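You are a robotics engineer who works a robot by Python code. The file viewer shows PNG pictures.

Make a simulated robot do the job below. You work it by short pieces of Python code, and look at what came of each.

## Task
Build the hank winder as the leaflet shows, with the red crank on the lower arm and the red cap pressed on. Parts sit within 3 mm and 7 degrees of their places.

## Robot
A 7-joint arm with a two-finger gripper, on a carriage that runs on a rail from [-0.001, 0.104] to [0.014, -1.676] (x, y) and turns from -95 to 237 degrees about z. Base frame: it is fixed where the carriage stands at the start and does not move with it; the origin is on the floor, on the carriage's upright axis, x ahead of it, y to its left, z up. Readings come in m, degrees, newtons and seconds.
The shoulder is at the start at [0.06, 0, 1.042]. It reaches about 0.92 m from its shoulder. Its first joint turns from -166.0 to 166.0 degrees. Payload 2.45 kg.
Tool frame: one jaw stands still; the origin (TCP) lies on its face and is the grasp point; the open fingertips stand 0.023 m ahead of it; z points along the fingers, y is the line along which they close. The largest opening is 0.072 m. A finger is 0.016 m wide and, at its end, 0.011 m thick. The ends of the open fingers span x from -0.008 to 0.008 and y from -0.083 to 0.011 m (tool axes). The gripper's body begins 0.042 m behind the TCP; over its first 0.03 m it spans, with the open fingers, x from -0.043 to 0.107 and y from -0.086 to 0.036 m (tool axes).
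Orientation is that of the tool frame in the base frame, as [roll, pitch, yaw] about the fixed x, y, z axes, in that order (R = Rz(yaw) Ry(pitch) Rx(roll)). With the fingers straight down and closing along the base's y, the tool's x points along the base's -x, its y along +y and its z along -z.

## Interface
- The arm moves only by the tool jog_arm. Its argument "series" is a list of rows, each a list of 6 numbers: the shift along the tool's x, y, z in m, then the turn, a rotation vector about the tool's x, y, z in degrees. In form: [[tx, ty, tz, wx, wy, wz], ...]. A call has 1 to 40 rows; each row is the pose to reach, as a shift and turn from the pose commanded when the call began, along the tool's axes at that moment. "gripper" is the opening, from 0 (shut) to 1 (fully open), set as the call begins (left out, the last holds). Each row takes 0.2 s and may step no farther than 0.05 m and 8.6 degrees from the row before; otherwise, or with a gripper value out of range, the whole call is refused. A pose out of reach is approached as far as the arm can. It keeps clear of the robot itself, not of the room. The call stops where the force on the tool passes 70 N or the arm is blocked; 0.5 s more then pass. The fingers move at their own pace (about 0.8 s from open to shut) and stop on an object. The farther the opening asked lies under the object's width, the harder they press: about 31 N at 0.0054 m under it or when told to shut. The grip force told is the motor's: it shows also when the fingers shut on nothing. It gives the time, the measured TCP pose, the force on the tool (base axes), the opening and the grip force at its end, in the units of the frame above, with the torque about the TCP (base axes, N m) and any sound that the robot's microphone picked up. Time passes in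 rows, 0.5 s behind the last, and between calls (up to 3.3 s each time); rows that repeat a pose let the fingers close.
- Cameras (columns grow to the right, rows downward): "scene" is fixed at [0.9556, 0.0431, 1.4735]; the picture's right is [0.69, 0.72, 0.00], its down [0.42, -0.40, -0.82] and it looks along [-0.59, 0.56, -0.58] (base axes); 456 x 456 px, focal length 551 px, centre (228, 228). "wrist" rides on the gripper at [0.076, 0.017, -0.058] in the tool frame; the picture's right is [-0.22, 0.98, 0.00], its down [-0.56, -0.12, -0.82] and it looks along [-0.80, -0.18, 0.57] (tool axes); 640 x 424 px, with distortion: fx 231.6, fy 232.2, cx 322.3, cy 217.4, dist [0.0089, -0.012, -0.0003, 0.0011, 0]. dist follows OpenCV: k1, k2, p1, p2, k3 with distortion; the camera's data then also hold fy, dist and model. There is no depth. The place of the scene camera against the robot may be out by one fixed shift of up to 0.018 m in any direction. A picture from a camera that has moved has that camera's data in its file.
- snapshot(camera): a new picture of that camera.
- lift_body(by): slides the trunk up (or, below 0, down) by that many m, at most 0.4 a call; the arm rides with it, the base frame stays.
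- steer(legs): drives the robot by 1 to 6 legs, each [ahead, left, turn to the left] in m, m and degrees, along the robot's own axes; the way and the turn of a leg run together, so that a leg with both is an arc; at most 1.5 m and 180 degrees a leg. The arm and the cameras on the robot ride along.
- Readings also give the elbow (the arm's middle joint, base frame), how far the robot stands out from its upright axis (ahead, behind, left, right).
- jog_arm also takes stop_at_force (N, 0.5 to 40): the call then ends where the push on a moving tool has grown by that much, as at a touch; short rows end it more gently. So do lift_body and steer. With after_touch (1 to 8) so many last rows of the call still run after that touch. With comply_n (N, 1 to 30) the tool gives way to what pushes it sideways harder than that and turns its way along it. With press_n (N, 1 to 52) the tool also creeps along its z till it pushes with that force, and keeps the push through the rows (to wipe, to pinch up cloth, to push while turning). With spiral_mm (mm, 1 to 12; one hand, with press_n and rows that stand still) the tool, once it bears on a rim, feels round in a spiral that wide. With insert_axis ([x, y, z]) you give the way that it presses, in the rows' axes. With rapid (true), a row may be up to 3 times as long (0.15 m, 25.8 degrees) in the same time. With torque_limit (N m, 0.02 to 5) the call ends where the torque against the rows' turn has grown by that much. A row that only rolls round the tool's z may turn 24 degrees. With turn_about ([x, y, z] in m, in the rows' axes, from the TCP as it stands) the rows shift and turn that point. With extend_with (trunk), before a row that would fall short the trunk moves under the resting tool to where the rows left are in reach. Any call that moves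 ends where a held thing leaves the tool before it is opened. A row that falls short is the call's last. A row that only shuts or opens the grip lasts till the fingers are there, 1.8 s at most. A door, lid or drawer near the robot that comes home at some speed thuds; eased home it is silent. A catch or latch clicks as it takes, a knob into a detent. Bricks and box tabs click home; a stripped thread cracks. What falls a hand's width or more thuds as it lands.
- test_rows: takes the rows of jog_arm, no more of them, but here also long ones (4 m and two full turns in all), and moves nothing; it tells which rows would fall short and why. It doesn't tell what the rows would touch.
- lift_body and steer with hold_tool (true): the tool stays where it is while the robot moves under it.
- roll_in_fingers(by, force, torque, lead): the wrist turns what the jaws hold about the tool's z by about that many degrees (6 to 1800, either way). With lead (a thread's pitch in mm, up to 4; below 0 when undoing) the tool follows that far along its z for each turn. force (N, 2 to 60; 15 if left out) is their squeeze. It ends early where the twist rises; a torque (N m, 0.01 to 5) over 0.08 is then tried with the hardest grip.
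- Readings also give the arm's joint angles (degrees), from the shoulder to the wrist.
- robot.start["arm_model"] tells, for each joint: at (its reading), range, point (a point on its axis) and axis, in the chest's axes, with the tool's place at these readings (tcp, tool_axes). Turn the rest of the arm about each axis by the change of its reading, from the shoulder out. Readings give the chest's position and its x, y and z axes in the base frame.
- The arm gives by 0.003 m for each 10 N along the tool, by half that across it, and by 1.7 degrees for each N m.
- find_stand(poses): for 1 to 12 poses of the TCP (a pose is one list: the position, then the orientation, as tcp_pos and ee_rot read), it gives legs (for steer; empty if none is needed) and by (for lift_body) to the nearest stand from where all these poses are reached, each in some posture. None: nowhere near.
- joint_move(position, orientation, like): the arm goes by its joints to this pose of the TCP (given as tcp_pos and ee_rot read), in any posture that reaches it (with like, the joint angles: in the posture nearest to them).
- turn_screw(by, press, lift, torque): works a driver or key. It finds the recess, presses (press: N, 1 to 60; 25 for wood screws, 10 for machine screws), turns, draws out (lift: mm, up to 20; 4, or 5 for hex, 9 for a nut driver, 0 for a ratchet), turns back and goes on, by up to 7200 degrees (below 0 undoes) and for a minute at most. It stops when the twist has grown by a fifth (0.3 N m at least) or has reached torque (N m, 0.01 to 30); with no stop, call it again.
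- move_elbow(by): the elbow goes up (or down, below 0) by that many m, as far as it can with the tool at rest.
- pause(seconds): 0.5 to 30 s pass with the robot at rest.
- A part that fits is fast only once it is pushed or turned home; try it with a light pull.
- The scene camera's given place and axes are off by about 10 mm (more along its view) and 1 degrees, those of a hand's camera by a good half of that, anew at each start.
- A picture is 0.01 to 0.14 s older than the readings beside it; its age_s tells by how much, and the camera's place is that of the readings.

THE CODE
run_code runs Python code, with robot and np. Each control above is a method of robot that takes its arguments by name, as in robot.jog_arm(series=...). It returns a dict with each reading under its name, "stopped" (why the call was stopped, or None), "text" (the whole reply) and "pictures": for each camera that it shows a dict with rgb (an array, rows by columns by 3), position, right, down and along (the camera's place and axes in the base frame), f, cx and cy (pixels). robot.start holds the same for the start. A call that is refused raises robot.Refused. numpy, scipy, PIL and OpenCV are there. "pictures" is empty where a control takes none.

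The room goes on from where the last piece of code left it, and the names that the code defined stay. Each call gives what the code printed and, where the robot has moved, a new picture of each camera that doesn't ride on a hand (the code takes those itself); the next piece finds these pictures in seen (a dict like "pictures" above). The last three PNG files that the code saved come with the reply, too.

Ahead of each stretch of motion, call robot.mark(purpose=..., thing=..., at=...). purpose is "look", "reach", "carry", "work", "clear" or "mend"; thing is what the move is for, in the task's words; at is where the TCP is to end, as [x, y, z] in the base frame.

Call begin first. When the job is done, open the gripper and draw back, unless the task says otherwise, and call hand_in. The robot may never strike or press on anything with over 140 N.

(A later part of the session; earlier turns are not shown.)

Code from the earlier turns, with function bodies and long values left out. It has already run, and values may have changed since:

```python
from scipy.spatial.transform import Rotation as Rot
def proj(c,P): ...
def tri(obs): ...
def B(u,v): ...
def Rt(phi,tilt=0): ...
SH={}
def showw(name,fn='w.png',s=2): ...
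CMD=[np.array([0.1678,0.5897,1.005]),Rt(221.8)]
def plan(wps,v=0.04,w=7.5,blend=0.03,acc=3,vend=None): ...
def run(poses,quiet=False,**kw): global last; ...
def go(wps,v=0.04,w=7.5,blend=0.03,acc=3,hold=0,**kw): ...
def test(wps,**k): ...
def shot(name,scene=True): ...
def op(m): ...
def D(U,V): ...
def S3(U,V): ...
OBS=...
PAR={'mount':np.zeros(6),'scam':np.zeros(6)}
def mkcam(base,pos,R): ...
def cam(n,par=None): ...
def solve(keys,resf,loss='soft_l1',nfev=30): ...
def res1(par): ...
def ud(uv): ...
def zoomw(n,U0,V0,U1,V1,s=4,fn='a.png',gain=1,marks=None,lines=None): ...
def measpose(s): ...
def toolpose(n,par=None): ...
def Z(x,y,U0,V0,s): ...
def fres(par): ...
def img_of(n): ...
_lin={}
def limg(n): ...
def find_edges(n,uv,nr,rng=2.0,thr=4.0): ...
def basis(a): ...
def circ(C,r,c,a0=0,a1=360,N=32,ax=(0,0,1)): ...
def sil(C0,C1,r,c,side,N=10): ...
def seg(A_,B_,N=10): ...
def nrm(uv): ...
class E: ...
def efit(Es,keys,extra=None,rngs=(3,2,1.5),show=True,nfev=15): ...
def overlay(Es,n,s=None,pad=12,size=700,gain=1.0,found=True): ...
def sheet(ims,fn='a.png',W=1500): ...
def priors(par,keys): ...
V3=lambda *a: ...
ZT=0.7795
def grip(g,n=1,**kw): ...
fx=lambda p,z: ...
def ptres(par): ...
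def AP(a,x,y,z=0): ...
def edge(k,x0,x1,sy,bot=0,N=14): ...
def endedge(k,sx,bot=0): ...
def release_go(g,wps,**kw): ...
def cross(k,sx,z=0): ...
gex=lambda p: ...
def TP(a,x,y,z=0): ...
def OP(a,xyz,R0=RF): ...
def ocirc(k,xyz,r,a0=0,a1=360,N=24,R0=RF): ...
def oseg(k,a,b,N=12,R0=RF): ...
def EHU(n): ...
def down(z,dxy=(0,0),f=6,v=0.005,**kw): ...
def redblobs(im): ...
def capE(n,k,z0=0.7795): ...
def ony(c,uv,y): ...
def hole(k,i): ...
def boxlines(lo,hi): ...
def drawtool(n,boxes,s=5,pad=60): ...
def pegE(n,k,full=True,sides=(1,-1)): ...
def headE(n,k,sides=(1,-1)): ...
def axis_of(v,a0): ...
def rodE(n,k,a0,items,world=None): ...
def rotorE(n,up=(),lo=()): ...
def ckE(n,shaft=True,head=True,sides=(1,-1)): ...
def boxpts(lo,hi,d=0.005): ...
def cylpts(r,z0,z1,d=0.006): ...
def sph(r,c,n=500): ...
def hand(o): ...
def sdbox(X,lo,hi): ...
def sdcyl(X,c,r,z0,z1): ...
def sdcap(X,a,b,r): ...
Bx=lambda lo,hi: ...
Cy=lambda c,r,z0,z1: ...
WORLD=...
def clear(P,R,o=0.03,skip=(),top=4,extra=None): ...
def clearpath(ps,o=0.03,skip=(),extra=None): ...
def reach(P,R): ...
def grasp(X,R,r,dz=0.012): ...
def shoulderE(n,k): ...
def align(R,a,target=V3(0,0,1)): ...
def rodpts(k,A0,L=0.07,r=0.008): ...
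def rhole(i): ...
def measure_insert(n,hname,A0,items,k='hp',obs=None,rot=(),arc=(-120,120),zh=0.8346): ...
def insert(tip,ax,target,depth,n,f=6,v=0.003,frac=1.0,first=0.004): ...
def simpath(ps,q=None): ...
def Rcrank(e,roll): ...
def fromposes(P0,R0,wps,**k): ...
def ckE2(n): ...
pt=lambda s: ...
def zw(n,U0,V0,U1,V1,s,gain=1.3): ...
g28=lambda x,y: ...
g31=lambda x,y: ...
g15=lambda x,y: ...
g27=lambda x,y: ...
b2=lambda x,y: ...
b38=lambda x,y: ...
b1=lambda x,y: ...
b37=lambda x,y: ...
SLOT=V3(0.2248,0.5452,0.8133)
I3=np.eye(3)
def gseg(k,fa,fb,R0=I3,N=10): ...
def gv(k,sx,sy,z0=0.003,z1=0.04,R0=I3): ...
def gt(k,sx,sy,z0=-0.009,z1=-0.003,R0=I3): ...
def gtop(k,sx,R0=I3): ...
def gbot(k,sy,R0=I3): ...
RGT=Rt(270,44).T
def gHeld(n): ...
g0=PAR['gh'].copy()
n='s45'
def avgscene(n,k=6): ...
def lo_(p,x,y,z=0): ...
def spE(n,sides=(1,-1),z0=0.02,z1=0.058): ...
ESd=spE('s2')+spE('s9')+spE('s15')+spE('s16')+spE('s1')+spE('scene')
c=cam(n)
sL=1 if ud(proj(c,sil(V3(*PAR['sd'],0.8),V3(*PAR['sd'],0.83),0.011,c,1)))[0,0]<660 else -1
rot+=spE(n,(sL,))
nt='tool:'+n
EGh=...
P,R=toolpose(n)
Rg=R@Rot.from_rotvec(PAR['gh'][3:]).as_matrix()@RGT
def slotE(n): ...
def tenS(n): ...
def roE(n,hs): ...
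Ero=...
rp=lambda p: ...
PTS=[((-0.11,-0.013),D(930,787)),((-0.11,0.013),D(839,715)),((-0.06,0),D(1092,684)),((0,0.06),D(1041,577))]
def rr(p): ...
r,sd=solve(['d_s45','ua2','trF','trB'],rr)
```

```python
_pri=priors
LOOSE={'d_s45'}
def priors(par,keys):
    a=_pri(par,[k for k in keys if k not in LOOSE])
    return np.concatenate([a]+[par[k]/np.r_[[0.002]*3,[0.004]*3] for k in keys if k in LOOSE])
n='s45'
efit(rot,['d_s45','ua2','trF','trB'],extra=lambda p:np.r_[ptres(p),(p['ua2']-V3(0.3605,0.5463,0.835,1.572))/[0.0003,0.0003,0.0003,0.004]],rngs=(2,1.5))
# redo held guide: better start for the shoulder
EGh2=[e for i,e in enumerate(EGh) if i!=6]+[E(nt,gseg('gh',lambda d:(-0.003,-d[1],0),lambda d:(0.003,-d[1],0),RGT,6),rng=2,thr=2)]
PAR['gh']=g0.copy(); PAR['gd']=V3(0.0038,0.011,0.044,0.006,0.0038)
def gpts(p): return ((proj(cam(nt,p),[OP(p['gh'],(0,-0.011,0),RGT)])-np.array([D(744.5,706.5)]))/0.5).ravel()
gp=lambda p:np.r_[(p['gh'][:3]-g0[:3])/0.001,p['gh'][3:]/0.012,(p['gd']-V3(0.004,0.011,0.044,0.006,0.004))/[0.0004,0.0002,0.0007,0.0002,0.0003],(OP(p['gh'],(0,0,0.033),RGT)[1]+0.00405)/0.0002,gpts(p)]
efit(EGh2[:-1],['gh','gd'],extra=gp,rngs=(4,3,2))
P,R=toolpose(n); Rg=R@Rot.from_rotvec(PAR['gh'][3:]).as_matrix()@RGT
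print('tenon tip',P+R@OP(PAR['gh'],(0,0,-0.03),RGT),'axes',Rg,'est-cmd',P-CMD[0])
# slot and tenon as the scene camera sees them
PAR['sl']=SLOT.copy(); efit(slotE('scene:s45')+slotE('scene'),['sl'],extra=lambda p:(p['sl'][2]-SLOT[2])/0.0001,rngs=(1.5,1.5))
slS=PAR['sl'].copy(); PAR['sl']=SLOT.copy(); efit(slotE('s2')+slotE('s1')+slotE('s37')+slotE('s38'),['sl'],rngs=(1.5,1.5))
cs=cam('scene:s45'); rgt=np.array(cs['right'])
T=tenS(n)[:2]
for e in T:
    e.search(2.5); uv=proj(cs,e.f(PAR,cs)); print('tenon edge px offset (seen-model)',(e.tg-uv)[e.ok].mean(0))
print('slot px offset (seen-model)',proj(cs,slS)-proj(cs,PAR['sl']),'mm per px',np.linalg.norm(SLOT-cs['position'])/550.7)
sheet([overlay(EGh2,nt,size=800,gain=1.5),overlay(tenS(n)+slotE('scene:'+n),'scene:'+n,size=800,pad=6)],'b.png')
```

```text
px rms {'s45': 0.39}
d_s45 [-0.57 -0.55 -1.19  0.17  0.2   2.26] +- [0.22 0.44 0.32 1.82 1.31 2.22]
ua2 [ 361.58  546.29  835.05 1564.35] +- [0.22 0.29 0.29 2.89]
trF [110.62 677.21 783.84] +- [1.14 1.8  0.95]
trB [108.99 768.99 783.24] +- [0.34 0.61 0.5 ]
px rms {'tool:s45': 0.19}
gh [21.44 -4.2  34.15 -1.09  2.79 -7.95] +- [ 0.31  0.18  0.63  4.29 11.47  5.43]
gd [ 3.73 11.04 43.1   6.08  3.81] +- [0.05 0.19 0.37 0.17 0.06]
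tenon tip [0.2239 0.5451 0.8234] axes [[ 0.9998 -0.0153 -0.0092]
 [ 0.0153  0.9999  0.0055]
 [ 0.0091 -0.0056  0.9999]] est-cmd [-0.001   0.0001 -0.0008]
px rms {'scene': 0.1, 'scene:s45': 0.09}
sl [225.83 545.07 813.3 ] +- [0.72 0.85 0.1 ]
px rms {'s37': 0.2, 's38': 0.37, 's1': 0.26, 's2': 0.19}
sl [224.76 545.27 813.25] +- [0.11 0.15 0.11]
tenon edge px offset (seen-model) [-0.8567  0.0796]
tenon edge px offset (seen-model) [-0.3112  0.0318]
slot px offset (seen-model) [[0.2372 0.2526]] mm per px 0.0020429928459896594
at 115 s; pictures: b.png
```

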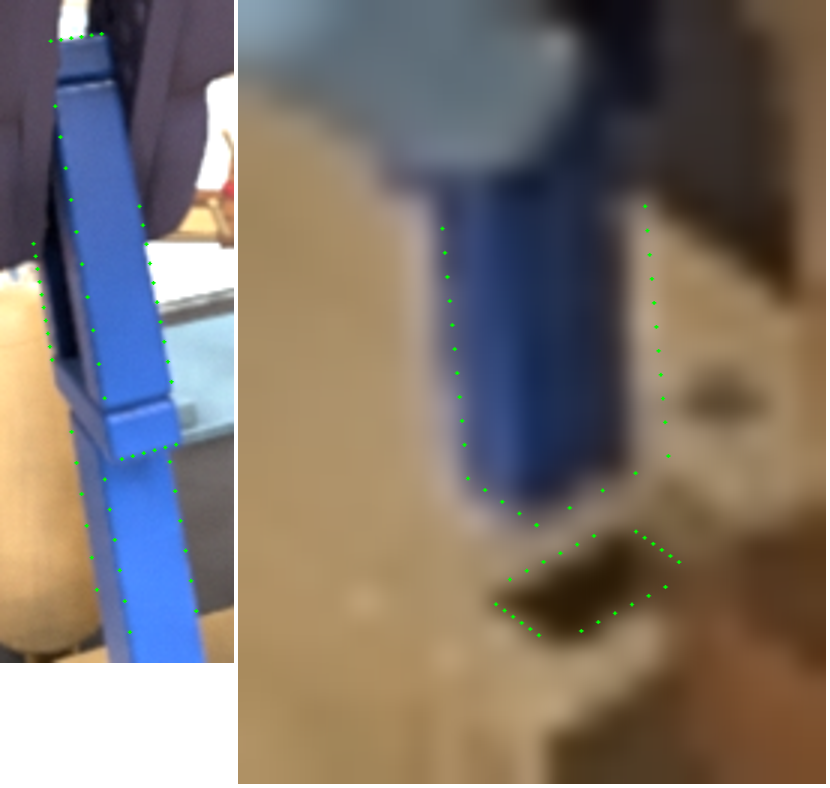

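```python
tipw=P+R@OP(PAR['gh'],(0,0,-0.03),RGT)
Q=Rot.from_rotvec([-0.002,0.005,-0.004]).as_matrix()
C=CMD[0].copy(); R1=Q@CMD[1]; C1=C+(tipw-P)-Q@(tipw-P)+V3(0.0013,0.0019,-0.007)
go([(C1,R1)],v=0.003,acc=1,stop_at_force=4)
shot('s46'); avgscene('s46',8); n='s46'; PAR['d_s46']=np.zeros(6); LOOSE.add('d_s46')
PAR['d_s46']=PAR['d_s45'].copy()
showw(n,'a.png')
sheet([overlay(tenS(n)+slotE('scene:'+n),'scene:'+n,size=800,pad=6)],'b.png')
```

```text
{'t': 116.3, 'stopped': None, 'tcp_pos': [0.2218, 0.5388, 0.8876], 'ee_rot': [179.3, 43.8, -90.1], 'force': [-0.3, -0.4, -0.3], 'ft_torque': [0.01, 0.02, 0.03], 'opening': 0.0081, 'grip_force': 31.2, 'joint angles': [36.4, 38.2, 65.9, 139.1, 35.9, -21.8, -63.6]}
   ["joints allow a turn about the tool's z of: [270.0, -320.0]"]
  meas-cmd mm [-0.2 -0.2  0.9] deg [-0.09  0.22  0.21] chest [-0.0008, 0.1, 0.9419]
at 116 s; pictures: scene, a.png, b.png
```

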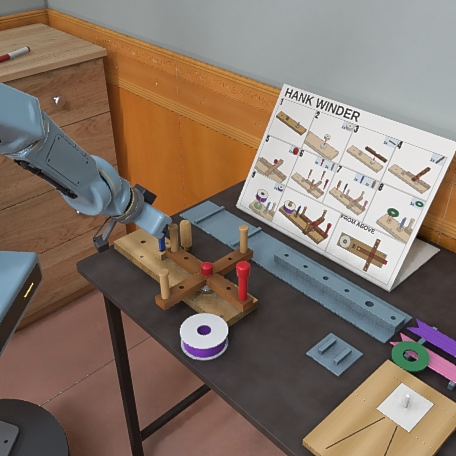

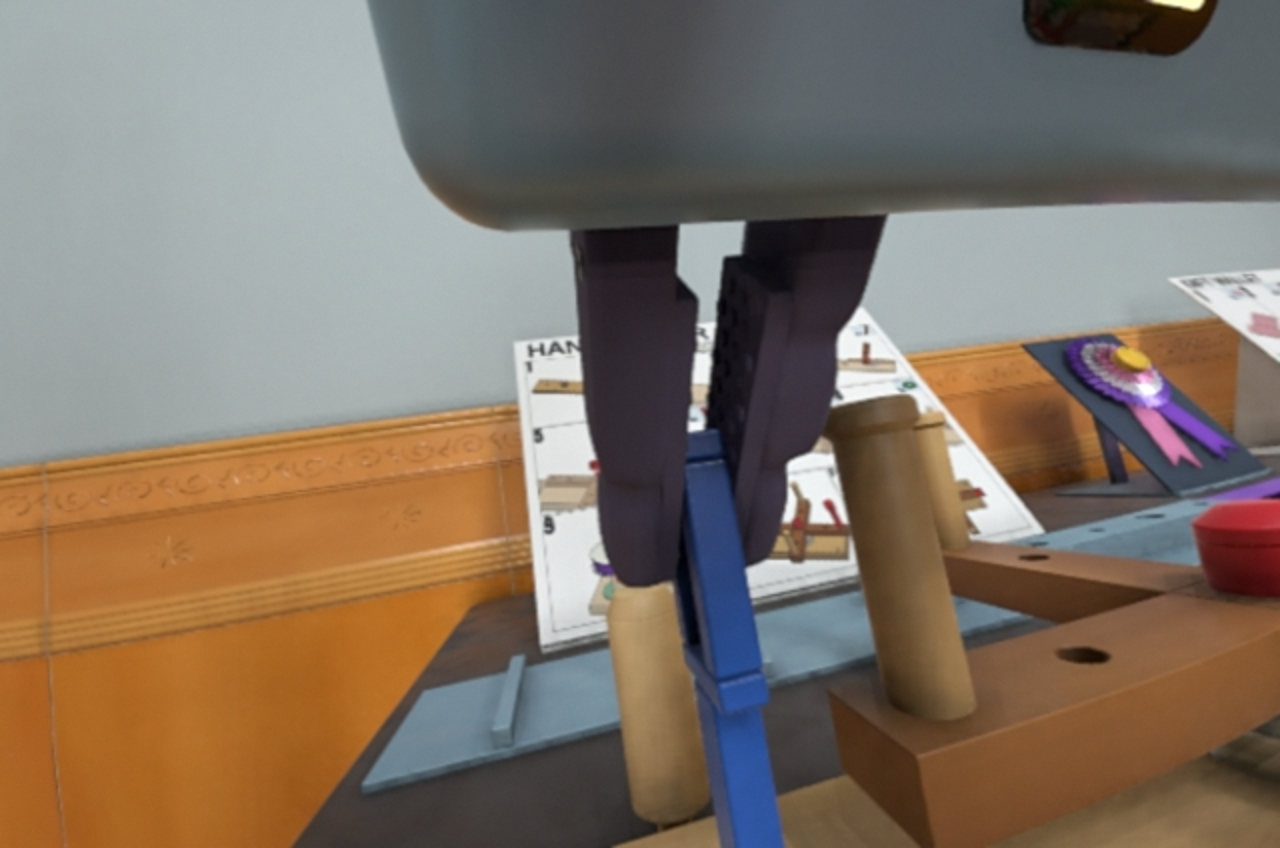

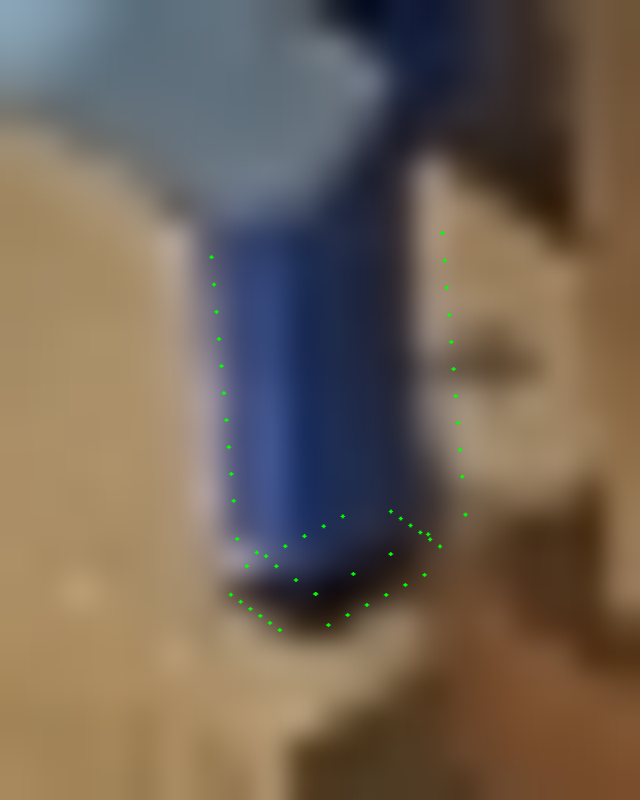

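```python
n='s46'
rot=rotorE(n,(3,),(1,))+[E(n,lambda p,c:seg(lo_(p,-0.11,-0.011),lo_(p,-0.11,0.011)),rng=2,thr=2),E(n,lambda p,c:seg(lo_(p,-0.11,0.013,-0.002),lo_(p,-0.11,0.013,-0.014),6)),E(n,lambda p,c:seg(lo_(p,-0.085,0.013),lo_(p,-0.03,0.013))),E(n,lambda p,c:seg(lo_(p,-0.085,-0.013,-0.016),lo_(p,-0.06,-0.013,-0.016))),E(n,lambda p,c:seg(lo_(p,-0.105,-0.013),lo_(p,-0.05,-0.013)),rng=2,thr=2)]+spE(n,(sL,))
OBS[n]=dict(trF=D(361,788),trB=D(423,690))
PTS=[((-0.11,-0.013),D(918,755)),((-0.11,0.013),D(827,691)),((-0.06,0),D(1084,655)),((0,0.06),D(1034,557))]
up=lambda p:(p['ua2']-V3(0.3607,0.5463,0.835,1.570))/[0.0003,0.0003,0.0003,0.004]
solve(['d_s46'],lambda p:np.r_[((proj(cam(n,p),[lo_(p,*xy) for xy,_ in PTS])-np.array([u for _,u in PTS]))/0.5).ravel(),ptres(p),priors(p,['d_s46'])])
efit(rot,['d_s46','ua2'],extra=lambda p:np.r_[ptres(p),up(p)],rngs=(2,1.5))
P,R=toolpose(n); tipw=P+R@OP(PAR['gh'],(0,0,-0.03),RGT); print('tip',tipw,'slot',PAR['sl'],'est-cmd',P-CMD[0]); print(R@Rot.from_rotvec(PAR['gh'][3:]).as_matrix()@RGT)
cs=cam('scene:s46')
for e in tenS(n)[:2]:
    e.search(2.5); uv=proj(cs,e.f(PAR,cs)); print('tenon edge px offset (seen-model)',(e.tg-uv)[e.ok].mean(0))
```

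```text
px rms {'s46': 0.39}
d_s46 [-0.05 -0.85  0.24  1.33 -0.69  1.38] +- [0.19 0.38 0.38 1.8  1.28 1.8 ]
ua2 [ 361.77  546.32  835.21 1564.28] +- [0.2  0.3  0.37 2.61]
tip [0.2259 0.5462 0.8179] slot [0.2248 0.5453 0.8133] est-cmd [ 0.0002 -0.0009  0.0007]
[[ 0.9999 -0.0144  0.0035]
 [ 0.0144  0.9999  0.0047]
 [-0.0036 -0.0046  1.    ]]
tenon edge px offset (seen-model) [-1.0549  0.088 ]
tenon edge px offset (seen-model) [-0.2742  0.0254]
at 116 s; pictures: none, as the robot has not moved
```

```python
z0=CMD[0][2]; print('full seat at about',z0-(tipw[2]+0.03-0.8133))
H2=CMD[0]+[-0.0003,0.0007,0]; R_=CMD[1].copy()
go([(H2-[0,0,0.002],None),(V3(H2[0],H2[1],z0-0.036),None)],v=0.0025,blend=0.0005,acc=1,stop_at_force=4)
CMD[0][:2]=H2[:2]; CMD[1]=R_
shot('s47'); showw('s47','a.png')
```

```text
full seat at about 0.8521185822005363
RESYNC
{'t': 118.8, 'stopped': "stopped in row 10: the force on the tool changed by as much as was asked; the commanded pose now lies on the row's line, as far along as the tool got", 'tcp_pos': [0.2215, 0.5397, 0.8671], 'ee_rot': [179.4, 43.8, -90.2], 'force': [0.3, -1.1, 0.9], 'ft_torque': [-0.02, 0.01, -0.03], 'opening': 0.0081, 'grip_force': 30.9, 'joint angles': [34.5, 41.8, 64.0, 139.8, 34.9, -26.2, -62.4]}
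   ["joints allow a turn about the tool's z of: [270.0, -320.0]", "stopped in row 10: the force on the tool changed by as much as was asked; the commanded pose now lies on the row's line, as far along as the tool got"]
  meas-cmd mm [0. 0. 0.] deg [0. 0. 0.] chest [-0.0009, 0.1, 0.9418]
at 119 s; pictures: scene, a.png
```

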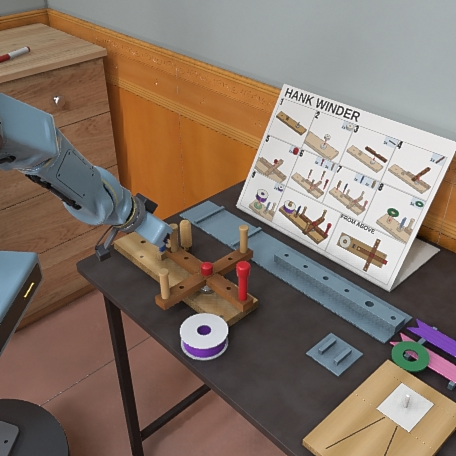

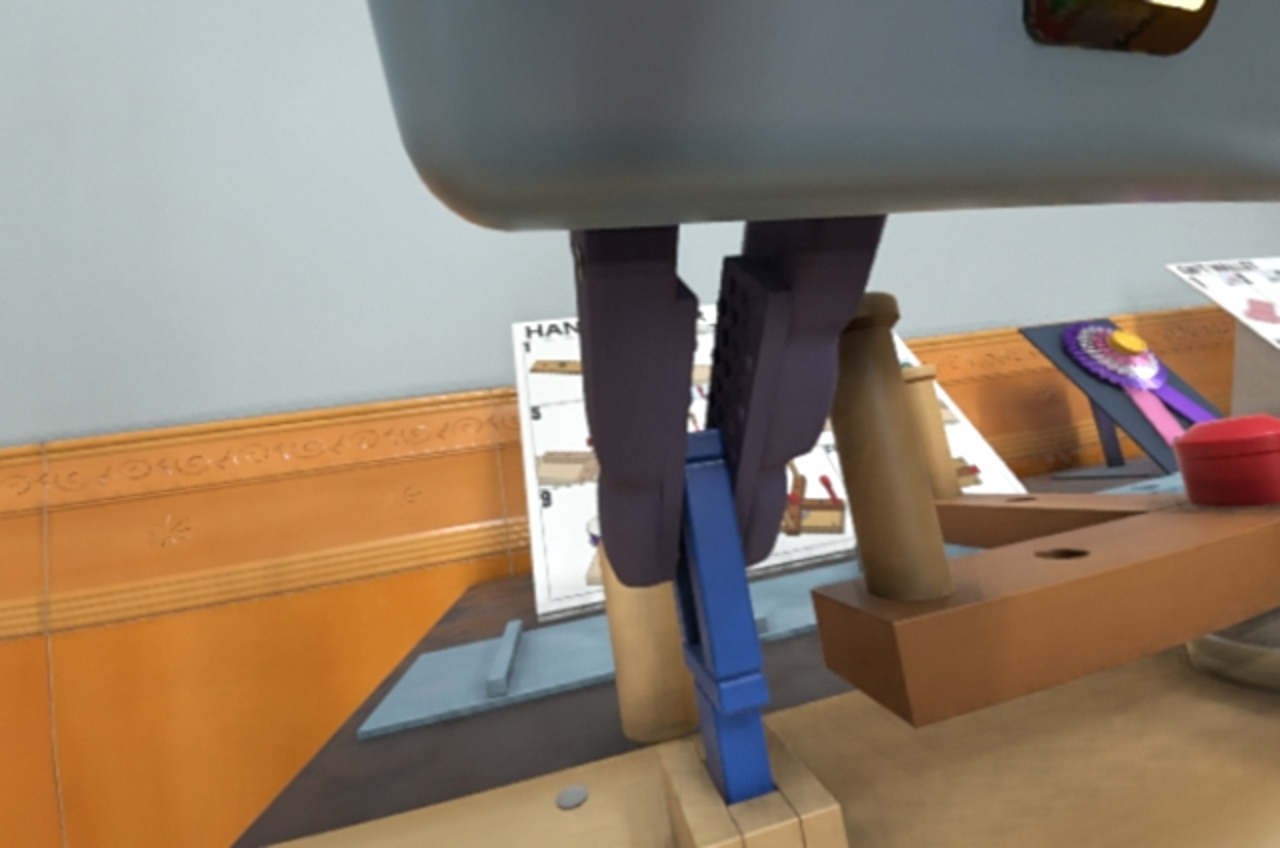

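```python
sheet([zw('s10',20,300,290,520,3,1.5),zw('s31',60,310,240,440,3,1.3),zw('s44',440,360,560,450,5,1.0),zw('s15',400,270,480,340,6,1.0)],'a.png')
```

```text
at 119 s; pictures: a.png
```

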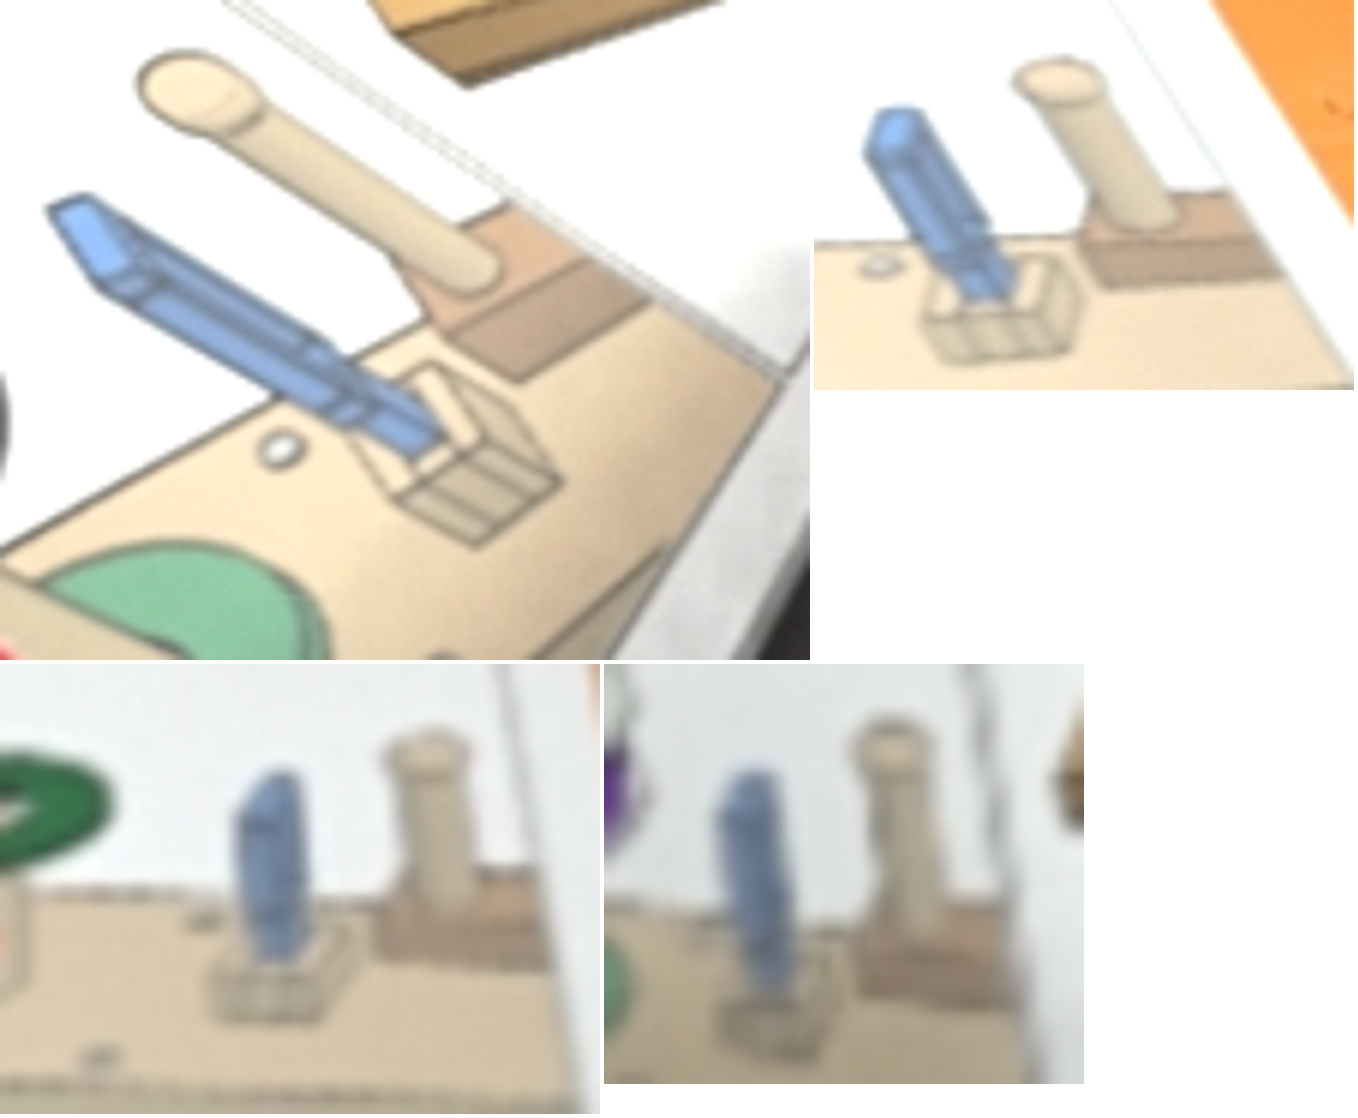

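```python
print(tri([(cam('s35'),*D(531,699)),(cam('s36'),*D(515,616)),(cam('s27'),*D(466,343)),(cam('scene'),*B(1024,692))]))
PAR['d_s36']=np.zeros(6); OBS['s36']=dict(R6=D(157,718),b2a=D(559,697))
PAR['wa']=V3(0.717,0.678,0.795,0.1,0.0); PAR['wd']=V3(0.03,0.012,0.004)
UZ=V3(0,0,1)
def waE(n,k='wa',inner=True,near=True,far=(95,265),a0=UZ):
    ax=lambda p:axis_of(p[k],a0)
    o=[E(n,lambda p,c:circ(p[k][:3],p['wd'][0],c,far[0],far[1],24,ax=ax(p)))]
    if near: o+=[E(n,lambda p,c:circ(p[k][:3]-p['wd'][2]*ax(p),p['wd'][0],c,-70,70,24,ax=ax(p)),thr=2)]
    if inner: o+=[E(n,lambda p,c:circ(p[k][:3],p['wd'][1],c,-80,80,16,ax=ax(p))),E(n,lambda p,c:circ(p[k][:3],p['wd'][1],c,100,260,16,ax=ax(p)),rng=2,thr=2)]
    return o
PAR['wa'][:3]=tri([(cam('s35'),*D(531,699)),(cam('s36'),*D(515,616)),(cam('s27'),*D(466,343)),(cam('scene'),*B(1024,692))])[0]
print(basis(UZ))
best=None
EW=waE('s35')+waE('s36')+waE('s27')+waE('scene')+waE('start')+waE('s15')+waE('s4')
PAR['wa'][3:]=[0,-0.12]
efit(EW,['wa','wd','d_s36'],extra=ptres,rngs=(6,4,3,2))
print('normal',axis_of(PAR['wa'],UZ))
sheet([overlay(EW,n,size=480,gain=1.5) for n in ['s35','s36','s27','scene','start','s15']],'a.png')
```

```text
(array([0.7159, 0.6798, 0.7948]), [0.0003, 0.0004, 0.0002, 0.0001])
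(array([1., 0., 0.]), array([0., 1., 0.]), array([0., 0., 1.]))
px rms {'start': 0.78, 's35': 0.52, 's15': 0.5, 's36': 0.42, 's27': 1.06, 's4': 1.06, 'scene': 0.83}
wa [ 715.07  678.6   796.75    1.15 -135.24] +- [0.15 0.13 0.12 4.13 3.78]
wd [29.92 12.2   3.32] +- [0.11 0.07 0.19]
d_s36 [ 0.03 -0.48  0.42  0.67  0.86  0.04] +- [0.26 0.26 0.25 1.96 1.93 1.81]
normal [ 0.0011 -0.134   0.991 ]
at 119 s; pictures: a.png
```

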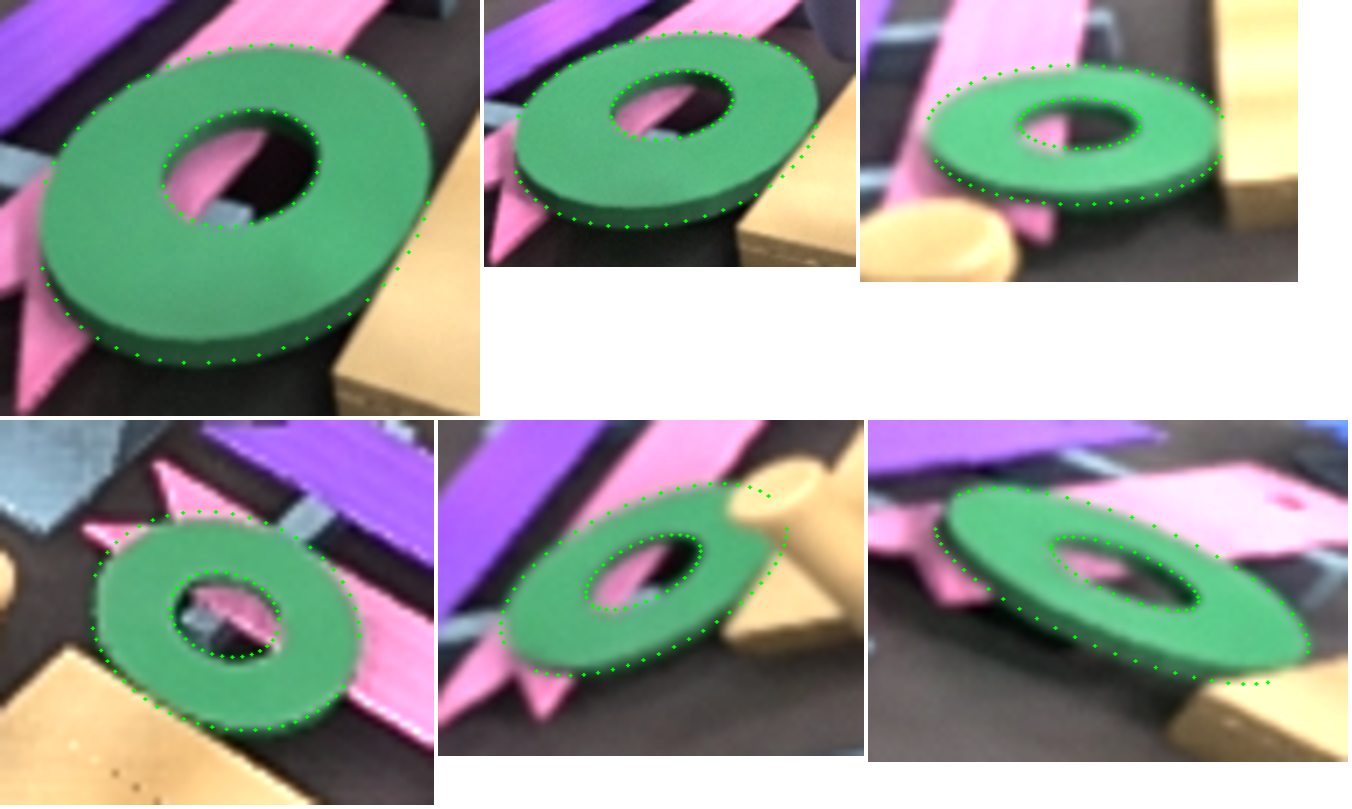

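```python
WORLD['guide']=Bx([0.2208,0.534,0.81],[0.2288,0.5565,0.8715]); WORLD['spindle']=Cy(PAR['sd'],0.0115,ZT,0.85)
CMD[0][2]=0.8665
RS=Rt(270); GS=V3(*PAR['sd'],0.852)+RS[:,1]*(0.0114+0.003)
C=CMD[0].copy(); Rc_=CMD[1].copy()
wps=[(C+0.002*Rc_[:,1]-0.004*Rc_[:,2],None),(C+0.003*Rc_[:,1]-0.03*Rc_[:,2]+[0,0,0.01],None),(V3(0.212,0.56,0.915),Rt(270,20)),(GS+[0,0,0.055],RS),(GS+[0,0,0.036],RS)]
ps=plan(wps,blend=0.012); print(clearpath(ps,0.015)); r=test(wps,blend=0.012); S,q=simpath(ps+[(GS,RS)]); print(S[::2],S[-1])
print(clear(GS,RS,0.036,('spindle',)))
SH_=V3(0.1565,0.5441,0.797); HS=V3(SH_[0],SH_[1],0.857)+RS[:,1]*0.011
ps2=fromposes(GS,RS,[(GS+[0,0,0.04],RS),(HS+[0,0,0.04],RS),(HS,RS)]); S2,q2=simpath(ps2,q); print(S2[-1],clear(HS,RS,0.036,('spindle',)))
RW=Rt(55,-50); GW=PAR['wa'][:3]+RW[:,1]*0.031-0.02*RW[:,2]
ps3=fromposes(HS,RS,[(HS+[0,0,0.08],RS),(V3(0.45,0.56,0.98),Rt(340,-20)),(GW+[0,0,0.08],RW),(GW,RW)]); S3_,q3=simpath(ps3,q2); print(S3_[::4],S3_[-1])
```

```text
[((0.2, 0), ('fix', 'guide')), ((3.6, 0), ('mov', 'pegL')), ((5.3, 1), ('mov', 'guide')), ((14.7, 0), ('mov', 'lower')), ((15.0, 9), ('mov', 'spindle')), ((15.3, 9), ('fix', 'spindle'))]
10 every row is in reach
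[[ 36.  40.  66. 141.  35. -25. -62.   0.]
 [ 32.  27.  59. 137.  39.  -8. -68.   0.]
 [-16.  17.   7. 126.  24.  19. -57.   0.]
 [-33.  23.  -8. 114.   2.  40. -43.   0.]
 [-37.  30. -11. 104.  -7.  55. -40.   0.]
 [-36.  34. -10. 106.  -4.  47. -39.   0.]] [-36.  34. -10. 106.  -4.  47. -39.   0.]
[(25.1, 'cam', 'guide'), (31.0, 'body', 'pegL'), (33.1, 'fix', 'board'), (33.1, 'mov', 'board')]
[-42.  26. -10. 122.  -2.  38. -32.   0.] [(23.3, 'mov', 'guide'), (24.5, 'mov', 'block'), (27.5, 'body', 'guide'), (28.5, 'body', 'pegL')]
[[ -43.      24.     -11.     121.      -3.      41.     -32.       0.   ]
 [ -37.      20.     -12.     111.     -16.      60.     -52.       0.   ]
 [ -26.      26.     -11.      98.     -28.      67.     -87.       0.   ]
 [ -15.      34.      -8.      83.     -36.      68.    -120.       0.   ]
 [  -5.      41.      -1.      77.     -35.      43.    -135.       0.   ]
 [  12.      54.      17.      62.     -35.      28.    -164.       0.   ]
 [  28.      78.      63.      48.     -84.      31.    -172.       0.039]] [  27.      81.      62.      47.     -84.      28.    -172.       0.035]
at 119 s; pictures: scene
```

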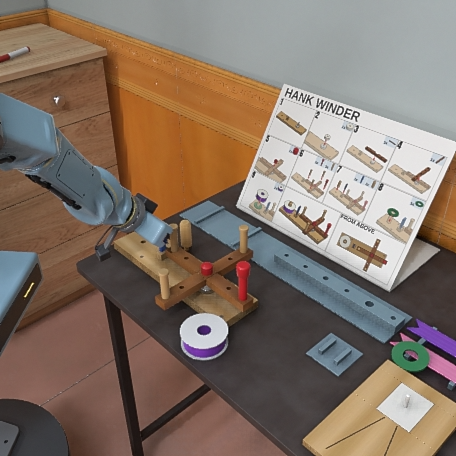

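```python
wps=[(C+0.002*Rc_[:,1]-0.004*Rc_[:,2],None),(C+0.003*Rc_[:,1]-0.032*Rc_[:,2]+[0,0,0.014],None),(V3(0.211,0.555,0.925),Rt(270,22)),(GS+[0,0,0.06],RS),(GS+[0,0,0.038],RS)]
ps=plan(wps,blend=0.012,w=6); print(clearpath(ps,0.0135)); r=test(wps,blend=0.012,w=6)
robot.mark(purpose='reach',thing='spindle',at=list(GS))
release_go(op(0.0135),wps,blend=0.012,w=6)
shot('s48'); showw('s48','a.png')
```

```text
[((0.2, 0), ('fix', 'guide')), ((3.8, 1), ('mov', 'guide')), ((5.1, 0), ('mov', 'pegL')), ((15.7, 0), ('mov', 'lower')), ((17.0, 10), ('mov', 'spindle')), ((17.2, 10), ('fix', 'spindle'))]
11 every row is in reach
{'t': 122.2, 'stopped': None, 'tcp_pos': [0.2083, 0.6086, 0.8905], 'ee_rot': [-179.9, 0.0, -90.2], 'force': [-0.4, 0.9, 0.2], 'ft_torque': [0.01, -0.01, -0.02], 'opening': 0.0132, 'grip_force': 0.1, 'joint angles': [-31.4, 30.5, -3.3, 104.2, -11.7, 52.7, -34.9]}
   ["joints allow a turn about the tool's z of: [320.0, -170.0]"]
  meas-cmd mm [0.7 0.2 0.5] deg [-0.  -0.1 -0.2] chest [-0.0009, 0.1001, 0.9417]
at 122 s; pictures: scene, a.png
```

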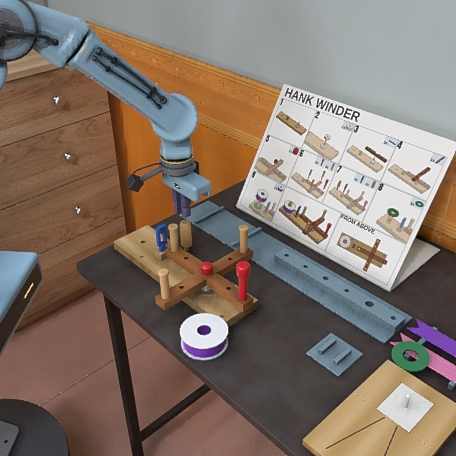

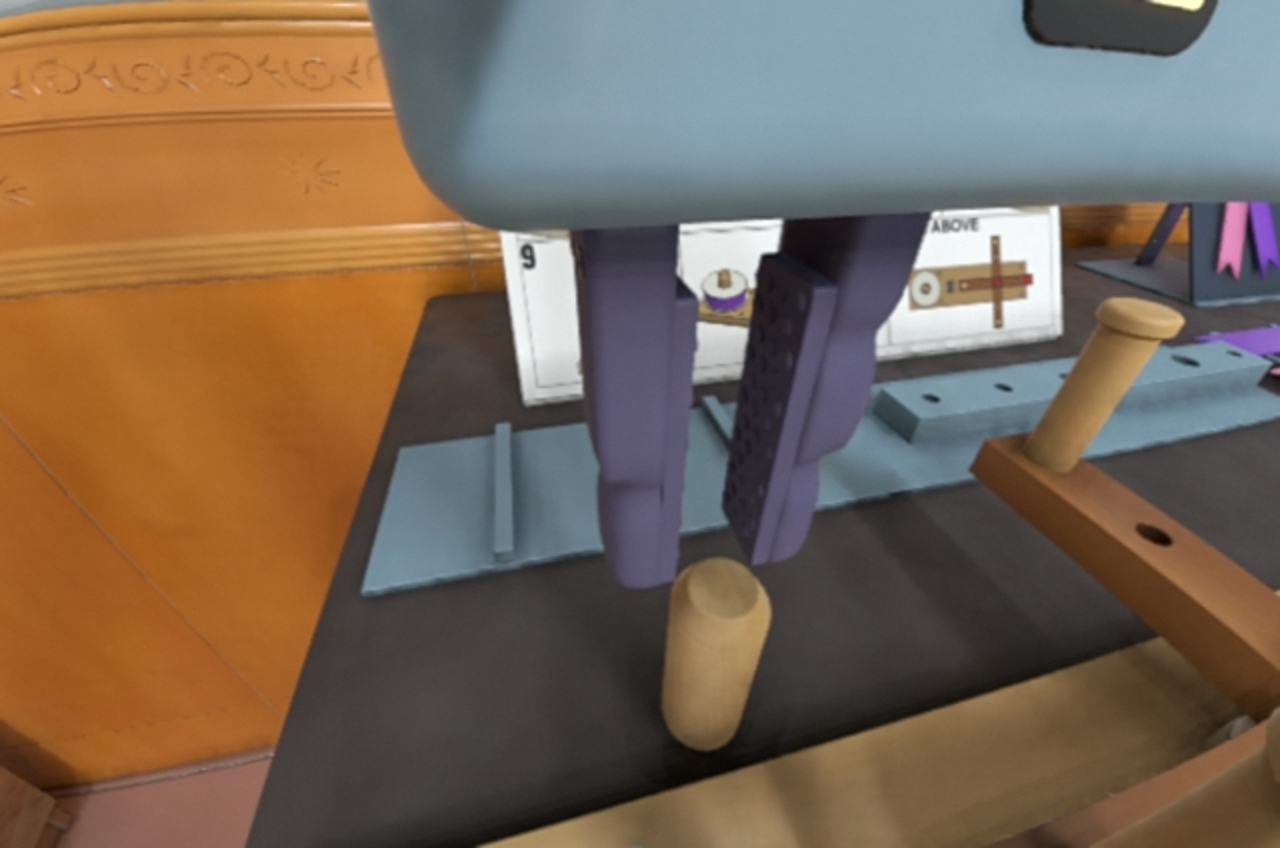

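```python
n='s48'; PAR['d_s48']=np.zeros(6)
OBS[n]=dict(trB=D(399,448),R1=D(931,398),R2=D(1003,387))
PAR['sz']=V3(0.0133,0.064,0.07,0.008)   # shoulder, chamfer start, top, top radius
def spE2(n,sh=True,top=True):
    f=lambda p,z:V3(*p['sd'],ZT+z); o=spE(n)
    if sh: o+=[E(n,lambda p,c:circ(f(p,p['sz'][0]),p['sr'][0],c,-75,75,16))]
    if top: o+=[E(n,lambda p,c:circ(f(p,p['sz'][2]),p['sz'][3],c,120,240,12),rng=3)]
    return o
for k in ('d_s10',): PAR.setdefault(k,np.zeros(6))
ESd=spE2(n)+spE2('s2')+spE2('s9')+spE2('s15')+spE('scene')+spE2('s1')
efit(ESd,['sd','sr','sz','d_s48'],extra=ptres,rngs=(4,3,2))
P,R=toolpose(n); g=R.T@(V3(*PAR['sd'],ZT+0.07)-P); print('top in tool',g,'est-cmd',P-CMD[0])
sheet([overlay(ESd,n_,size=560,gain=1.2) for n_ in ['s48','s9','s15']],'b.png')
```

```text
px rms {'s9': 0.54, 's48': 0.19, 'scene': 0.22, 's1': 0.36, 's2': 0.3, 's15': 0.56}
sd [221.93 608.62] +- [nan nan]
sr [11.47] +- [nan]
sz [  13.83 3338.04   71.32    8.61] +- [nan nan nan nan]
d_s48 [ 0.09  0.09  1.24 -1.22  1.9   1.18] +- [nan nan nan nan nan nan]
top in tool [ 0.0003 -0.0135  0.0425] est-cmd [0.0008 0.0006 0.002 ]
at 122 s; pictures: b.png
```

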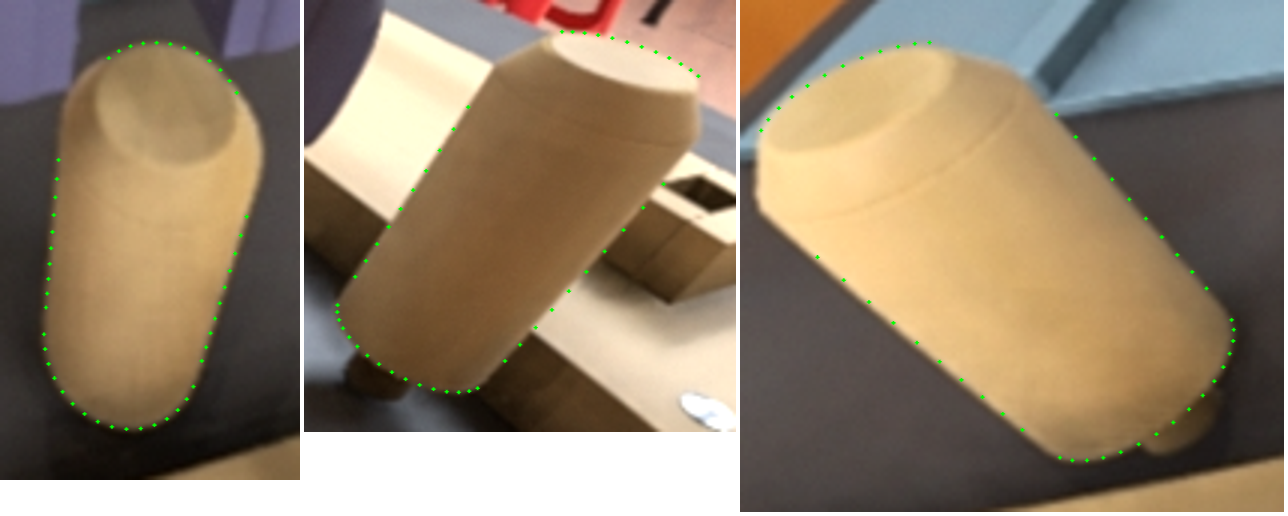

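```python
PAR['sz'][1]=0.065
C=CMD[0].copy(); R=CMD[1].copy()
release_go(op(0.036),[(C+R@V3(0.0002,0.0005,0.024),None),(C+R@V3(0.0003,-0.0014,0.044),None)],v=0.015,blend=0.004,acc=2)
grip(0.0,2); shot('s49')
A0=V3(0,0,-1); PAR['hp']=V3(0,-0.0108,0.0685,0,0); h0=PAR['hp'].copy()
sitems=[('sil',0.017,0.034,0.0115,1),('sil',0.017,0.04,0.0115,-1),('arc',0.0138,0.0115,-75,75),('arc',0.0713,0.0082,-40,200,dict(rng=2,thr=2))]
EHp=rodE('tool:s49','hp',A0,sitems)
efit(EHp,['hp'],extra=lambda p:np.r_[(p['hp'][2]-h0[2])/0.0007,p['hp'][3:]/0.01],rngs=(4,3,2))
sheet([overlay(EHp,'tool:s49',size=700,gain=1.4,pad=25)],'b.png')
del WORLD['spindle']
R=Rt(220); H=SH_+[0,0,0.01]-R@PAR['hp'][:3]; C=CMD[0].copy()
wps=[(C+[-0.004,0,0.058],None),(H+[0,0.005,0.028],R),(H,R)]
ps=plan(wps,blend=0.015); print(clearpath(ps,0.022,extra=rodpts('hp',A0,0.071,0.0115))); r=test(wps,blend=0.015)
```

```text
{'t': 123.9, 'stopped': None, 'tcp_pos': [0.2096, 0.61, 0.8457], 'ee_rot': [-179.9, 0.0, -90.2], 'force': [-0.7, -0.2, -0.2], 'ft_torque': [-0.03, -0.05, -0.02], 'opening': 0.0365, 'grip_force': 0.0, 'joint angles': [-30.8, 34.6, -2.7, 106.3, -9.5, 45.4, -33.0]}
   ["joints allow a turn about the tool's z of: [320.0, -180.0]"]
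  meas-cmd mm [ 0.6  1.9 -0.3] deg [-0.  -0.1 -0.2] chest [-0.0009, 0.1, 0.9418]
{'t': 124.9, 'stopped': None, 'tcp_pos': [0.2096, 0.61, 0.8456], 'ee_rot': [-179.9, 0.0, -90.2], 'force': [0.0, -0.1, -0.4], 'ft_torque': [-0.01, -0.01, 0.01], 'opening': 0.0217, 'grip_force': 31.2, 'joint angles': [-30.8, 34.6, -2.7, 106.3, -9.5, 45.4, -33.0]}
   ['mean force: [-0.28, 0.09, 0.05]', "joints allow a turn about the tool's z of: [320.0, -180.0]"]
  meas-cmd mm [ 0.6  1.9 -0.4] deg [-0.  -0.1 -0.2] chest [-0.0008, 0.1, 0.9417]
px rms {'tool:s49': 0.4}
hp [ -1.1  -11.    68.07 -14.04   3.91] +- [0.15 0.14 0.36 6.62 5.33]
[((4.9, 0), ('held', 'table')), ((6.0, 0), ('held', 'board')), ((18.4, 5), ('mov', 'guide')), ((25.2, 0), ('cam', 'guide')), ((28.7, 4), ('held', 'guide')), ((30.7, 0), ('body', 'pegL'))]
11 every row is in reach
at 125 s; pictures: scene, b.png
```

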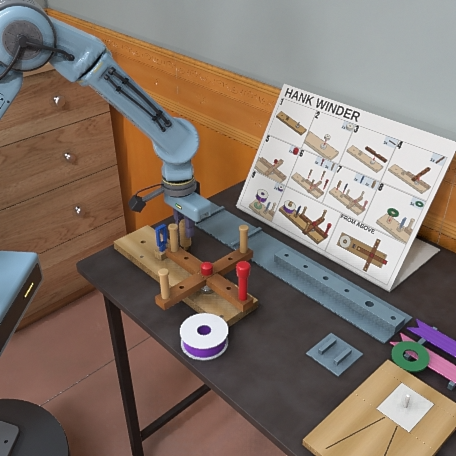

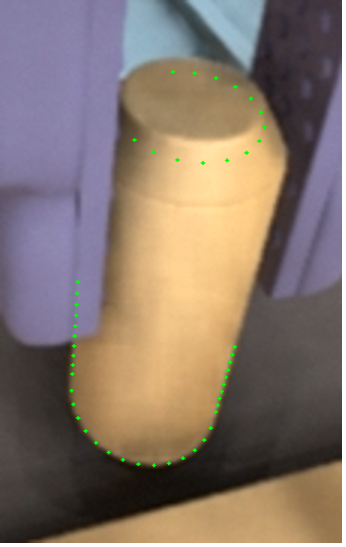

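```python
PAR['hp']=V3(0,-0.0108,0.0663,0,0); h0=PAR['hp'].copy()
sitems=[('sil',0.017,0.027,0.0115,1),('sil',0.017,0.027,0.0115,-1),('arc',0.0138,0.0115,-75,75),('arc',0.0713,0.0082,-60,230,dict(rng=3,thr=2))]
EHp=rodE('tool:s49','hp',A0,sitems)
efit(EHp,['hp'],extra=lambda p:np.r_[(p['hp'][2]-h0[2])/0.001,p['hp'][3:]/0.005],rngs=(4,3,2))
H=SH_+[0,0,0.021]-R@PAR['hp'][:3]
wps=[(C+[-0.004,0,0.06],None),(H+[0,0.005,0.018],R),(H,R)]
robot.mark(purpose='carry',thing='spindle',at=list(H-[0,0,0.035]))
go(wps,blend=0.015)
shot('s50'); showw('s50','a.png'); sheet([overlay(EHp,'tool:s49',size=700,gain=1.4,pad=25)],'b.png')
```

```text
px rms {'tool:s49': 0.44}
hp [  0.23 -10.27  65.97  12.98  -8.29] +- [0.13 0.11 0.3  4.44 3.79]
{'t': 127.5, 'stopped': None, 'tcp_pos': [0.1506, 0.5528, 0.8847], 'ee_rot': [179.9, -0.3, -140.0], 'force': [-0.2, 0.0, -0.7], 'ft_torque': [-0.01, 0.0, -0.02], 'opening': 0.0217, 'grip_force': 31.6, 'joint angles': [-45.0, 24.1, -14.3, 118.7, -1.8, 44.6, 14.4]}
   ["joints allow a turn about the tool's z of: [280.0, -240.0]"]
  meas-cmd mm [0.5 0.7 0.7] deg [-0.12  0.29 -0.  ] chest [-0.0009, 0.1, 0.9418]
at 128 s; pictures: scene, a.png, b.png
```

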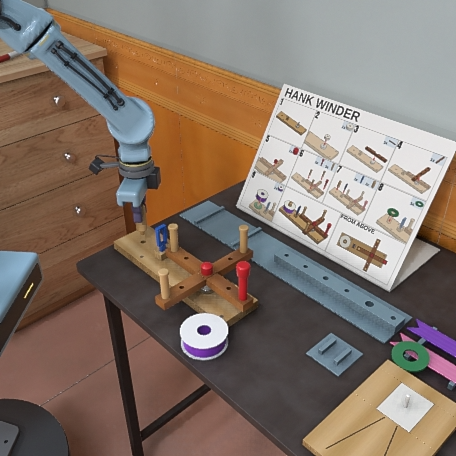

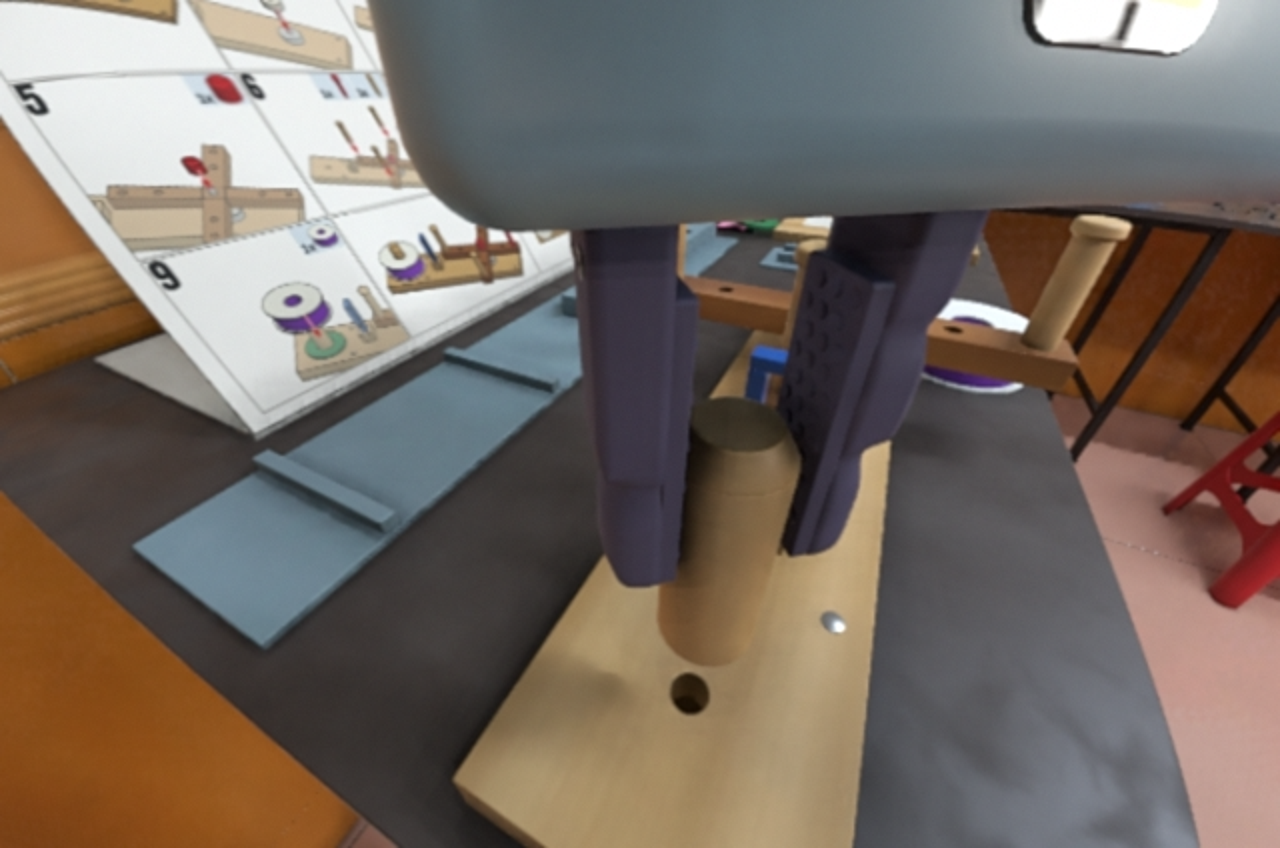

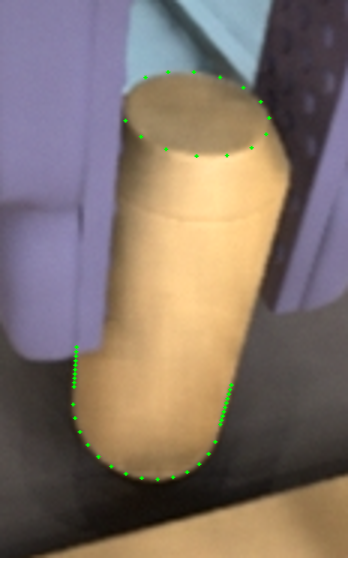

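```python
n='s50'; PAR['d_s50']=np.zeros(6)
OBS[n]=dict(trB=D(133,546),trF=D(265,644),lbl=D(254,436))
PAR['sh']=SH_.copy(); PAR['shr']=V3(0.0055)
Eh=[E(n_,lambda p,c:circ(p['sh'],p['shr'][0],c)) for n_ in (n,'s37','s38','scene')]
efit(Eh,['sh','shr','d_s50','trF'],extra=lambda p:np.r_[ptres(p),(p['sh'][2]-0.797)/0.0004],rngs=(3,2))
PAR['st']=V3(0.0082,0.0713)
nt='tool:s49'
EHp=rodE(nt,'hp',A0,sitems[:3])+rodE('tool:s50','hp',A0,sitems[2:3])+[E(nt,lambda p,c:circ(p['hp'][:3]+p['st'][1]*axis_of(p['hp'],A0),p['st'][0],c,-60,230,20),thr=2)]
efit(EHp,['hp','st'],extra=lambda p:np.r_[(p['st'][1]-0.0713)/0.0005,p['hp'][3:]/0.004,(p['hp'][1]+0.01085)/0.0004],rngs=(3,2))
P,R=toolpose(n); tip=P+R@PAR['hp'][:3]; ax=R@axis_of(PAR['hp'],A0); print('tip',tip,'hole',PAR['sh'],ax,'est-cmd',P-CMD[0])
ESp=rodE('scene:'+n,'hp',A0,[('sil',0.016,0.03,0.0115,1),('sil',0.016,0.03,0.0115,-1),('sil',0.001,0.006,0.005,1),('sil',0.001,0.006,0.005,-1)],world=n)
sheet([overlay(EHp,nt,size=600,gain=1.4),overlay(Eh,n,size=300),overlay(ESp+[E('scene:'+n,lambda p,c:circ(p['sh'],p['shr'][0],c))],'scene:'+n,size=600)],'b.png')
```

```text
px rms {'s37': 0.26, 'scene': 0.33, 's50': 0.14, 's38': 0.29}
sh [155.54 544.53 797.13] +- [0.31 0.31 0.22]
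shr [5.45] +- [0.07]
d_s50 [-0.02 -0.3   0.32  3.    0.39 -1.58] +- [0.35 0.35 0.56 2.59 2.03 1.92]
trF [110.47 677.76 783.38] +- [0.32 0.7  0.49]
px rms {'tool:s50': 0.16, 'tool:s49': 0.43}
hp [  0.03 -10.42  65.72   0.45   0.41] +- [0.26 0.16 0.62 3.64 2.63]
st [ 7.87 71.62] +- [0.09 0.42]
tip [0.1571 0.544  0.8192] hole [0.1555 0.5445 0.7971] [0.0058 0.     1.    ] est-cmd [ 0.0007 -0.0001  0.001 ]
at 128 s; pictures: b.png
```

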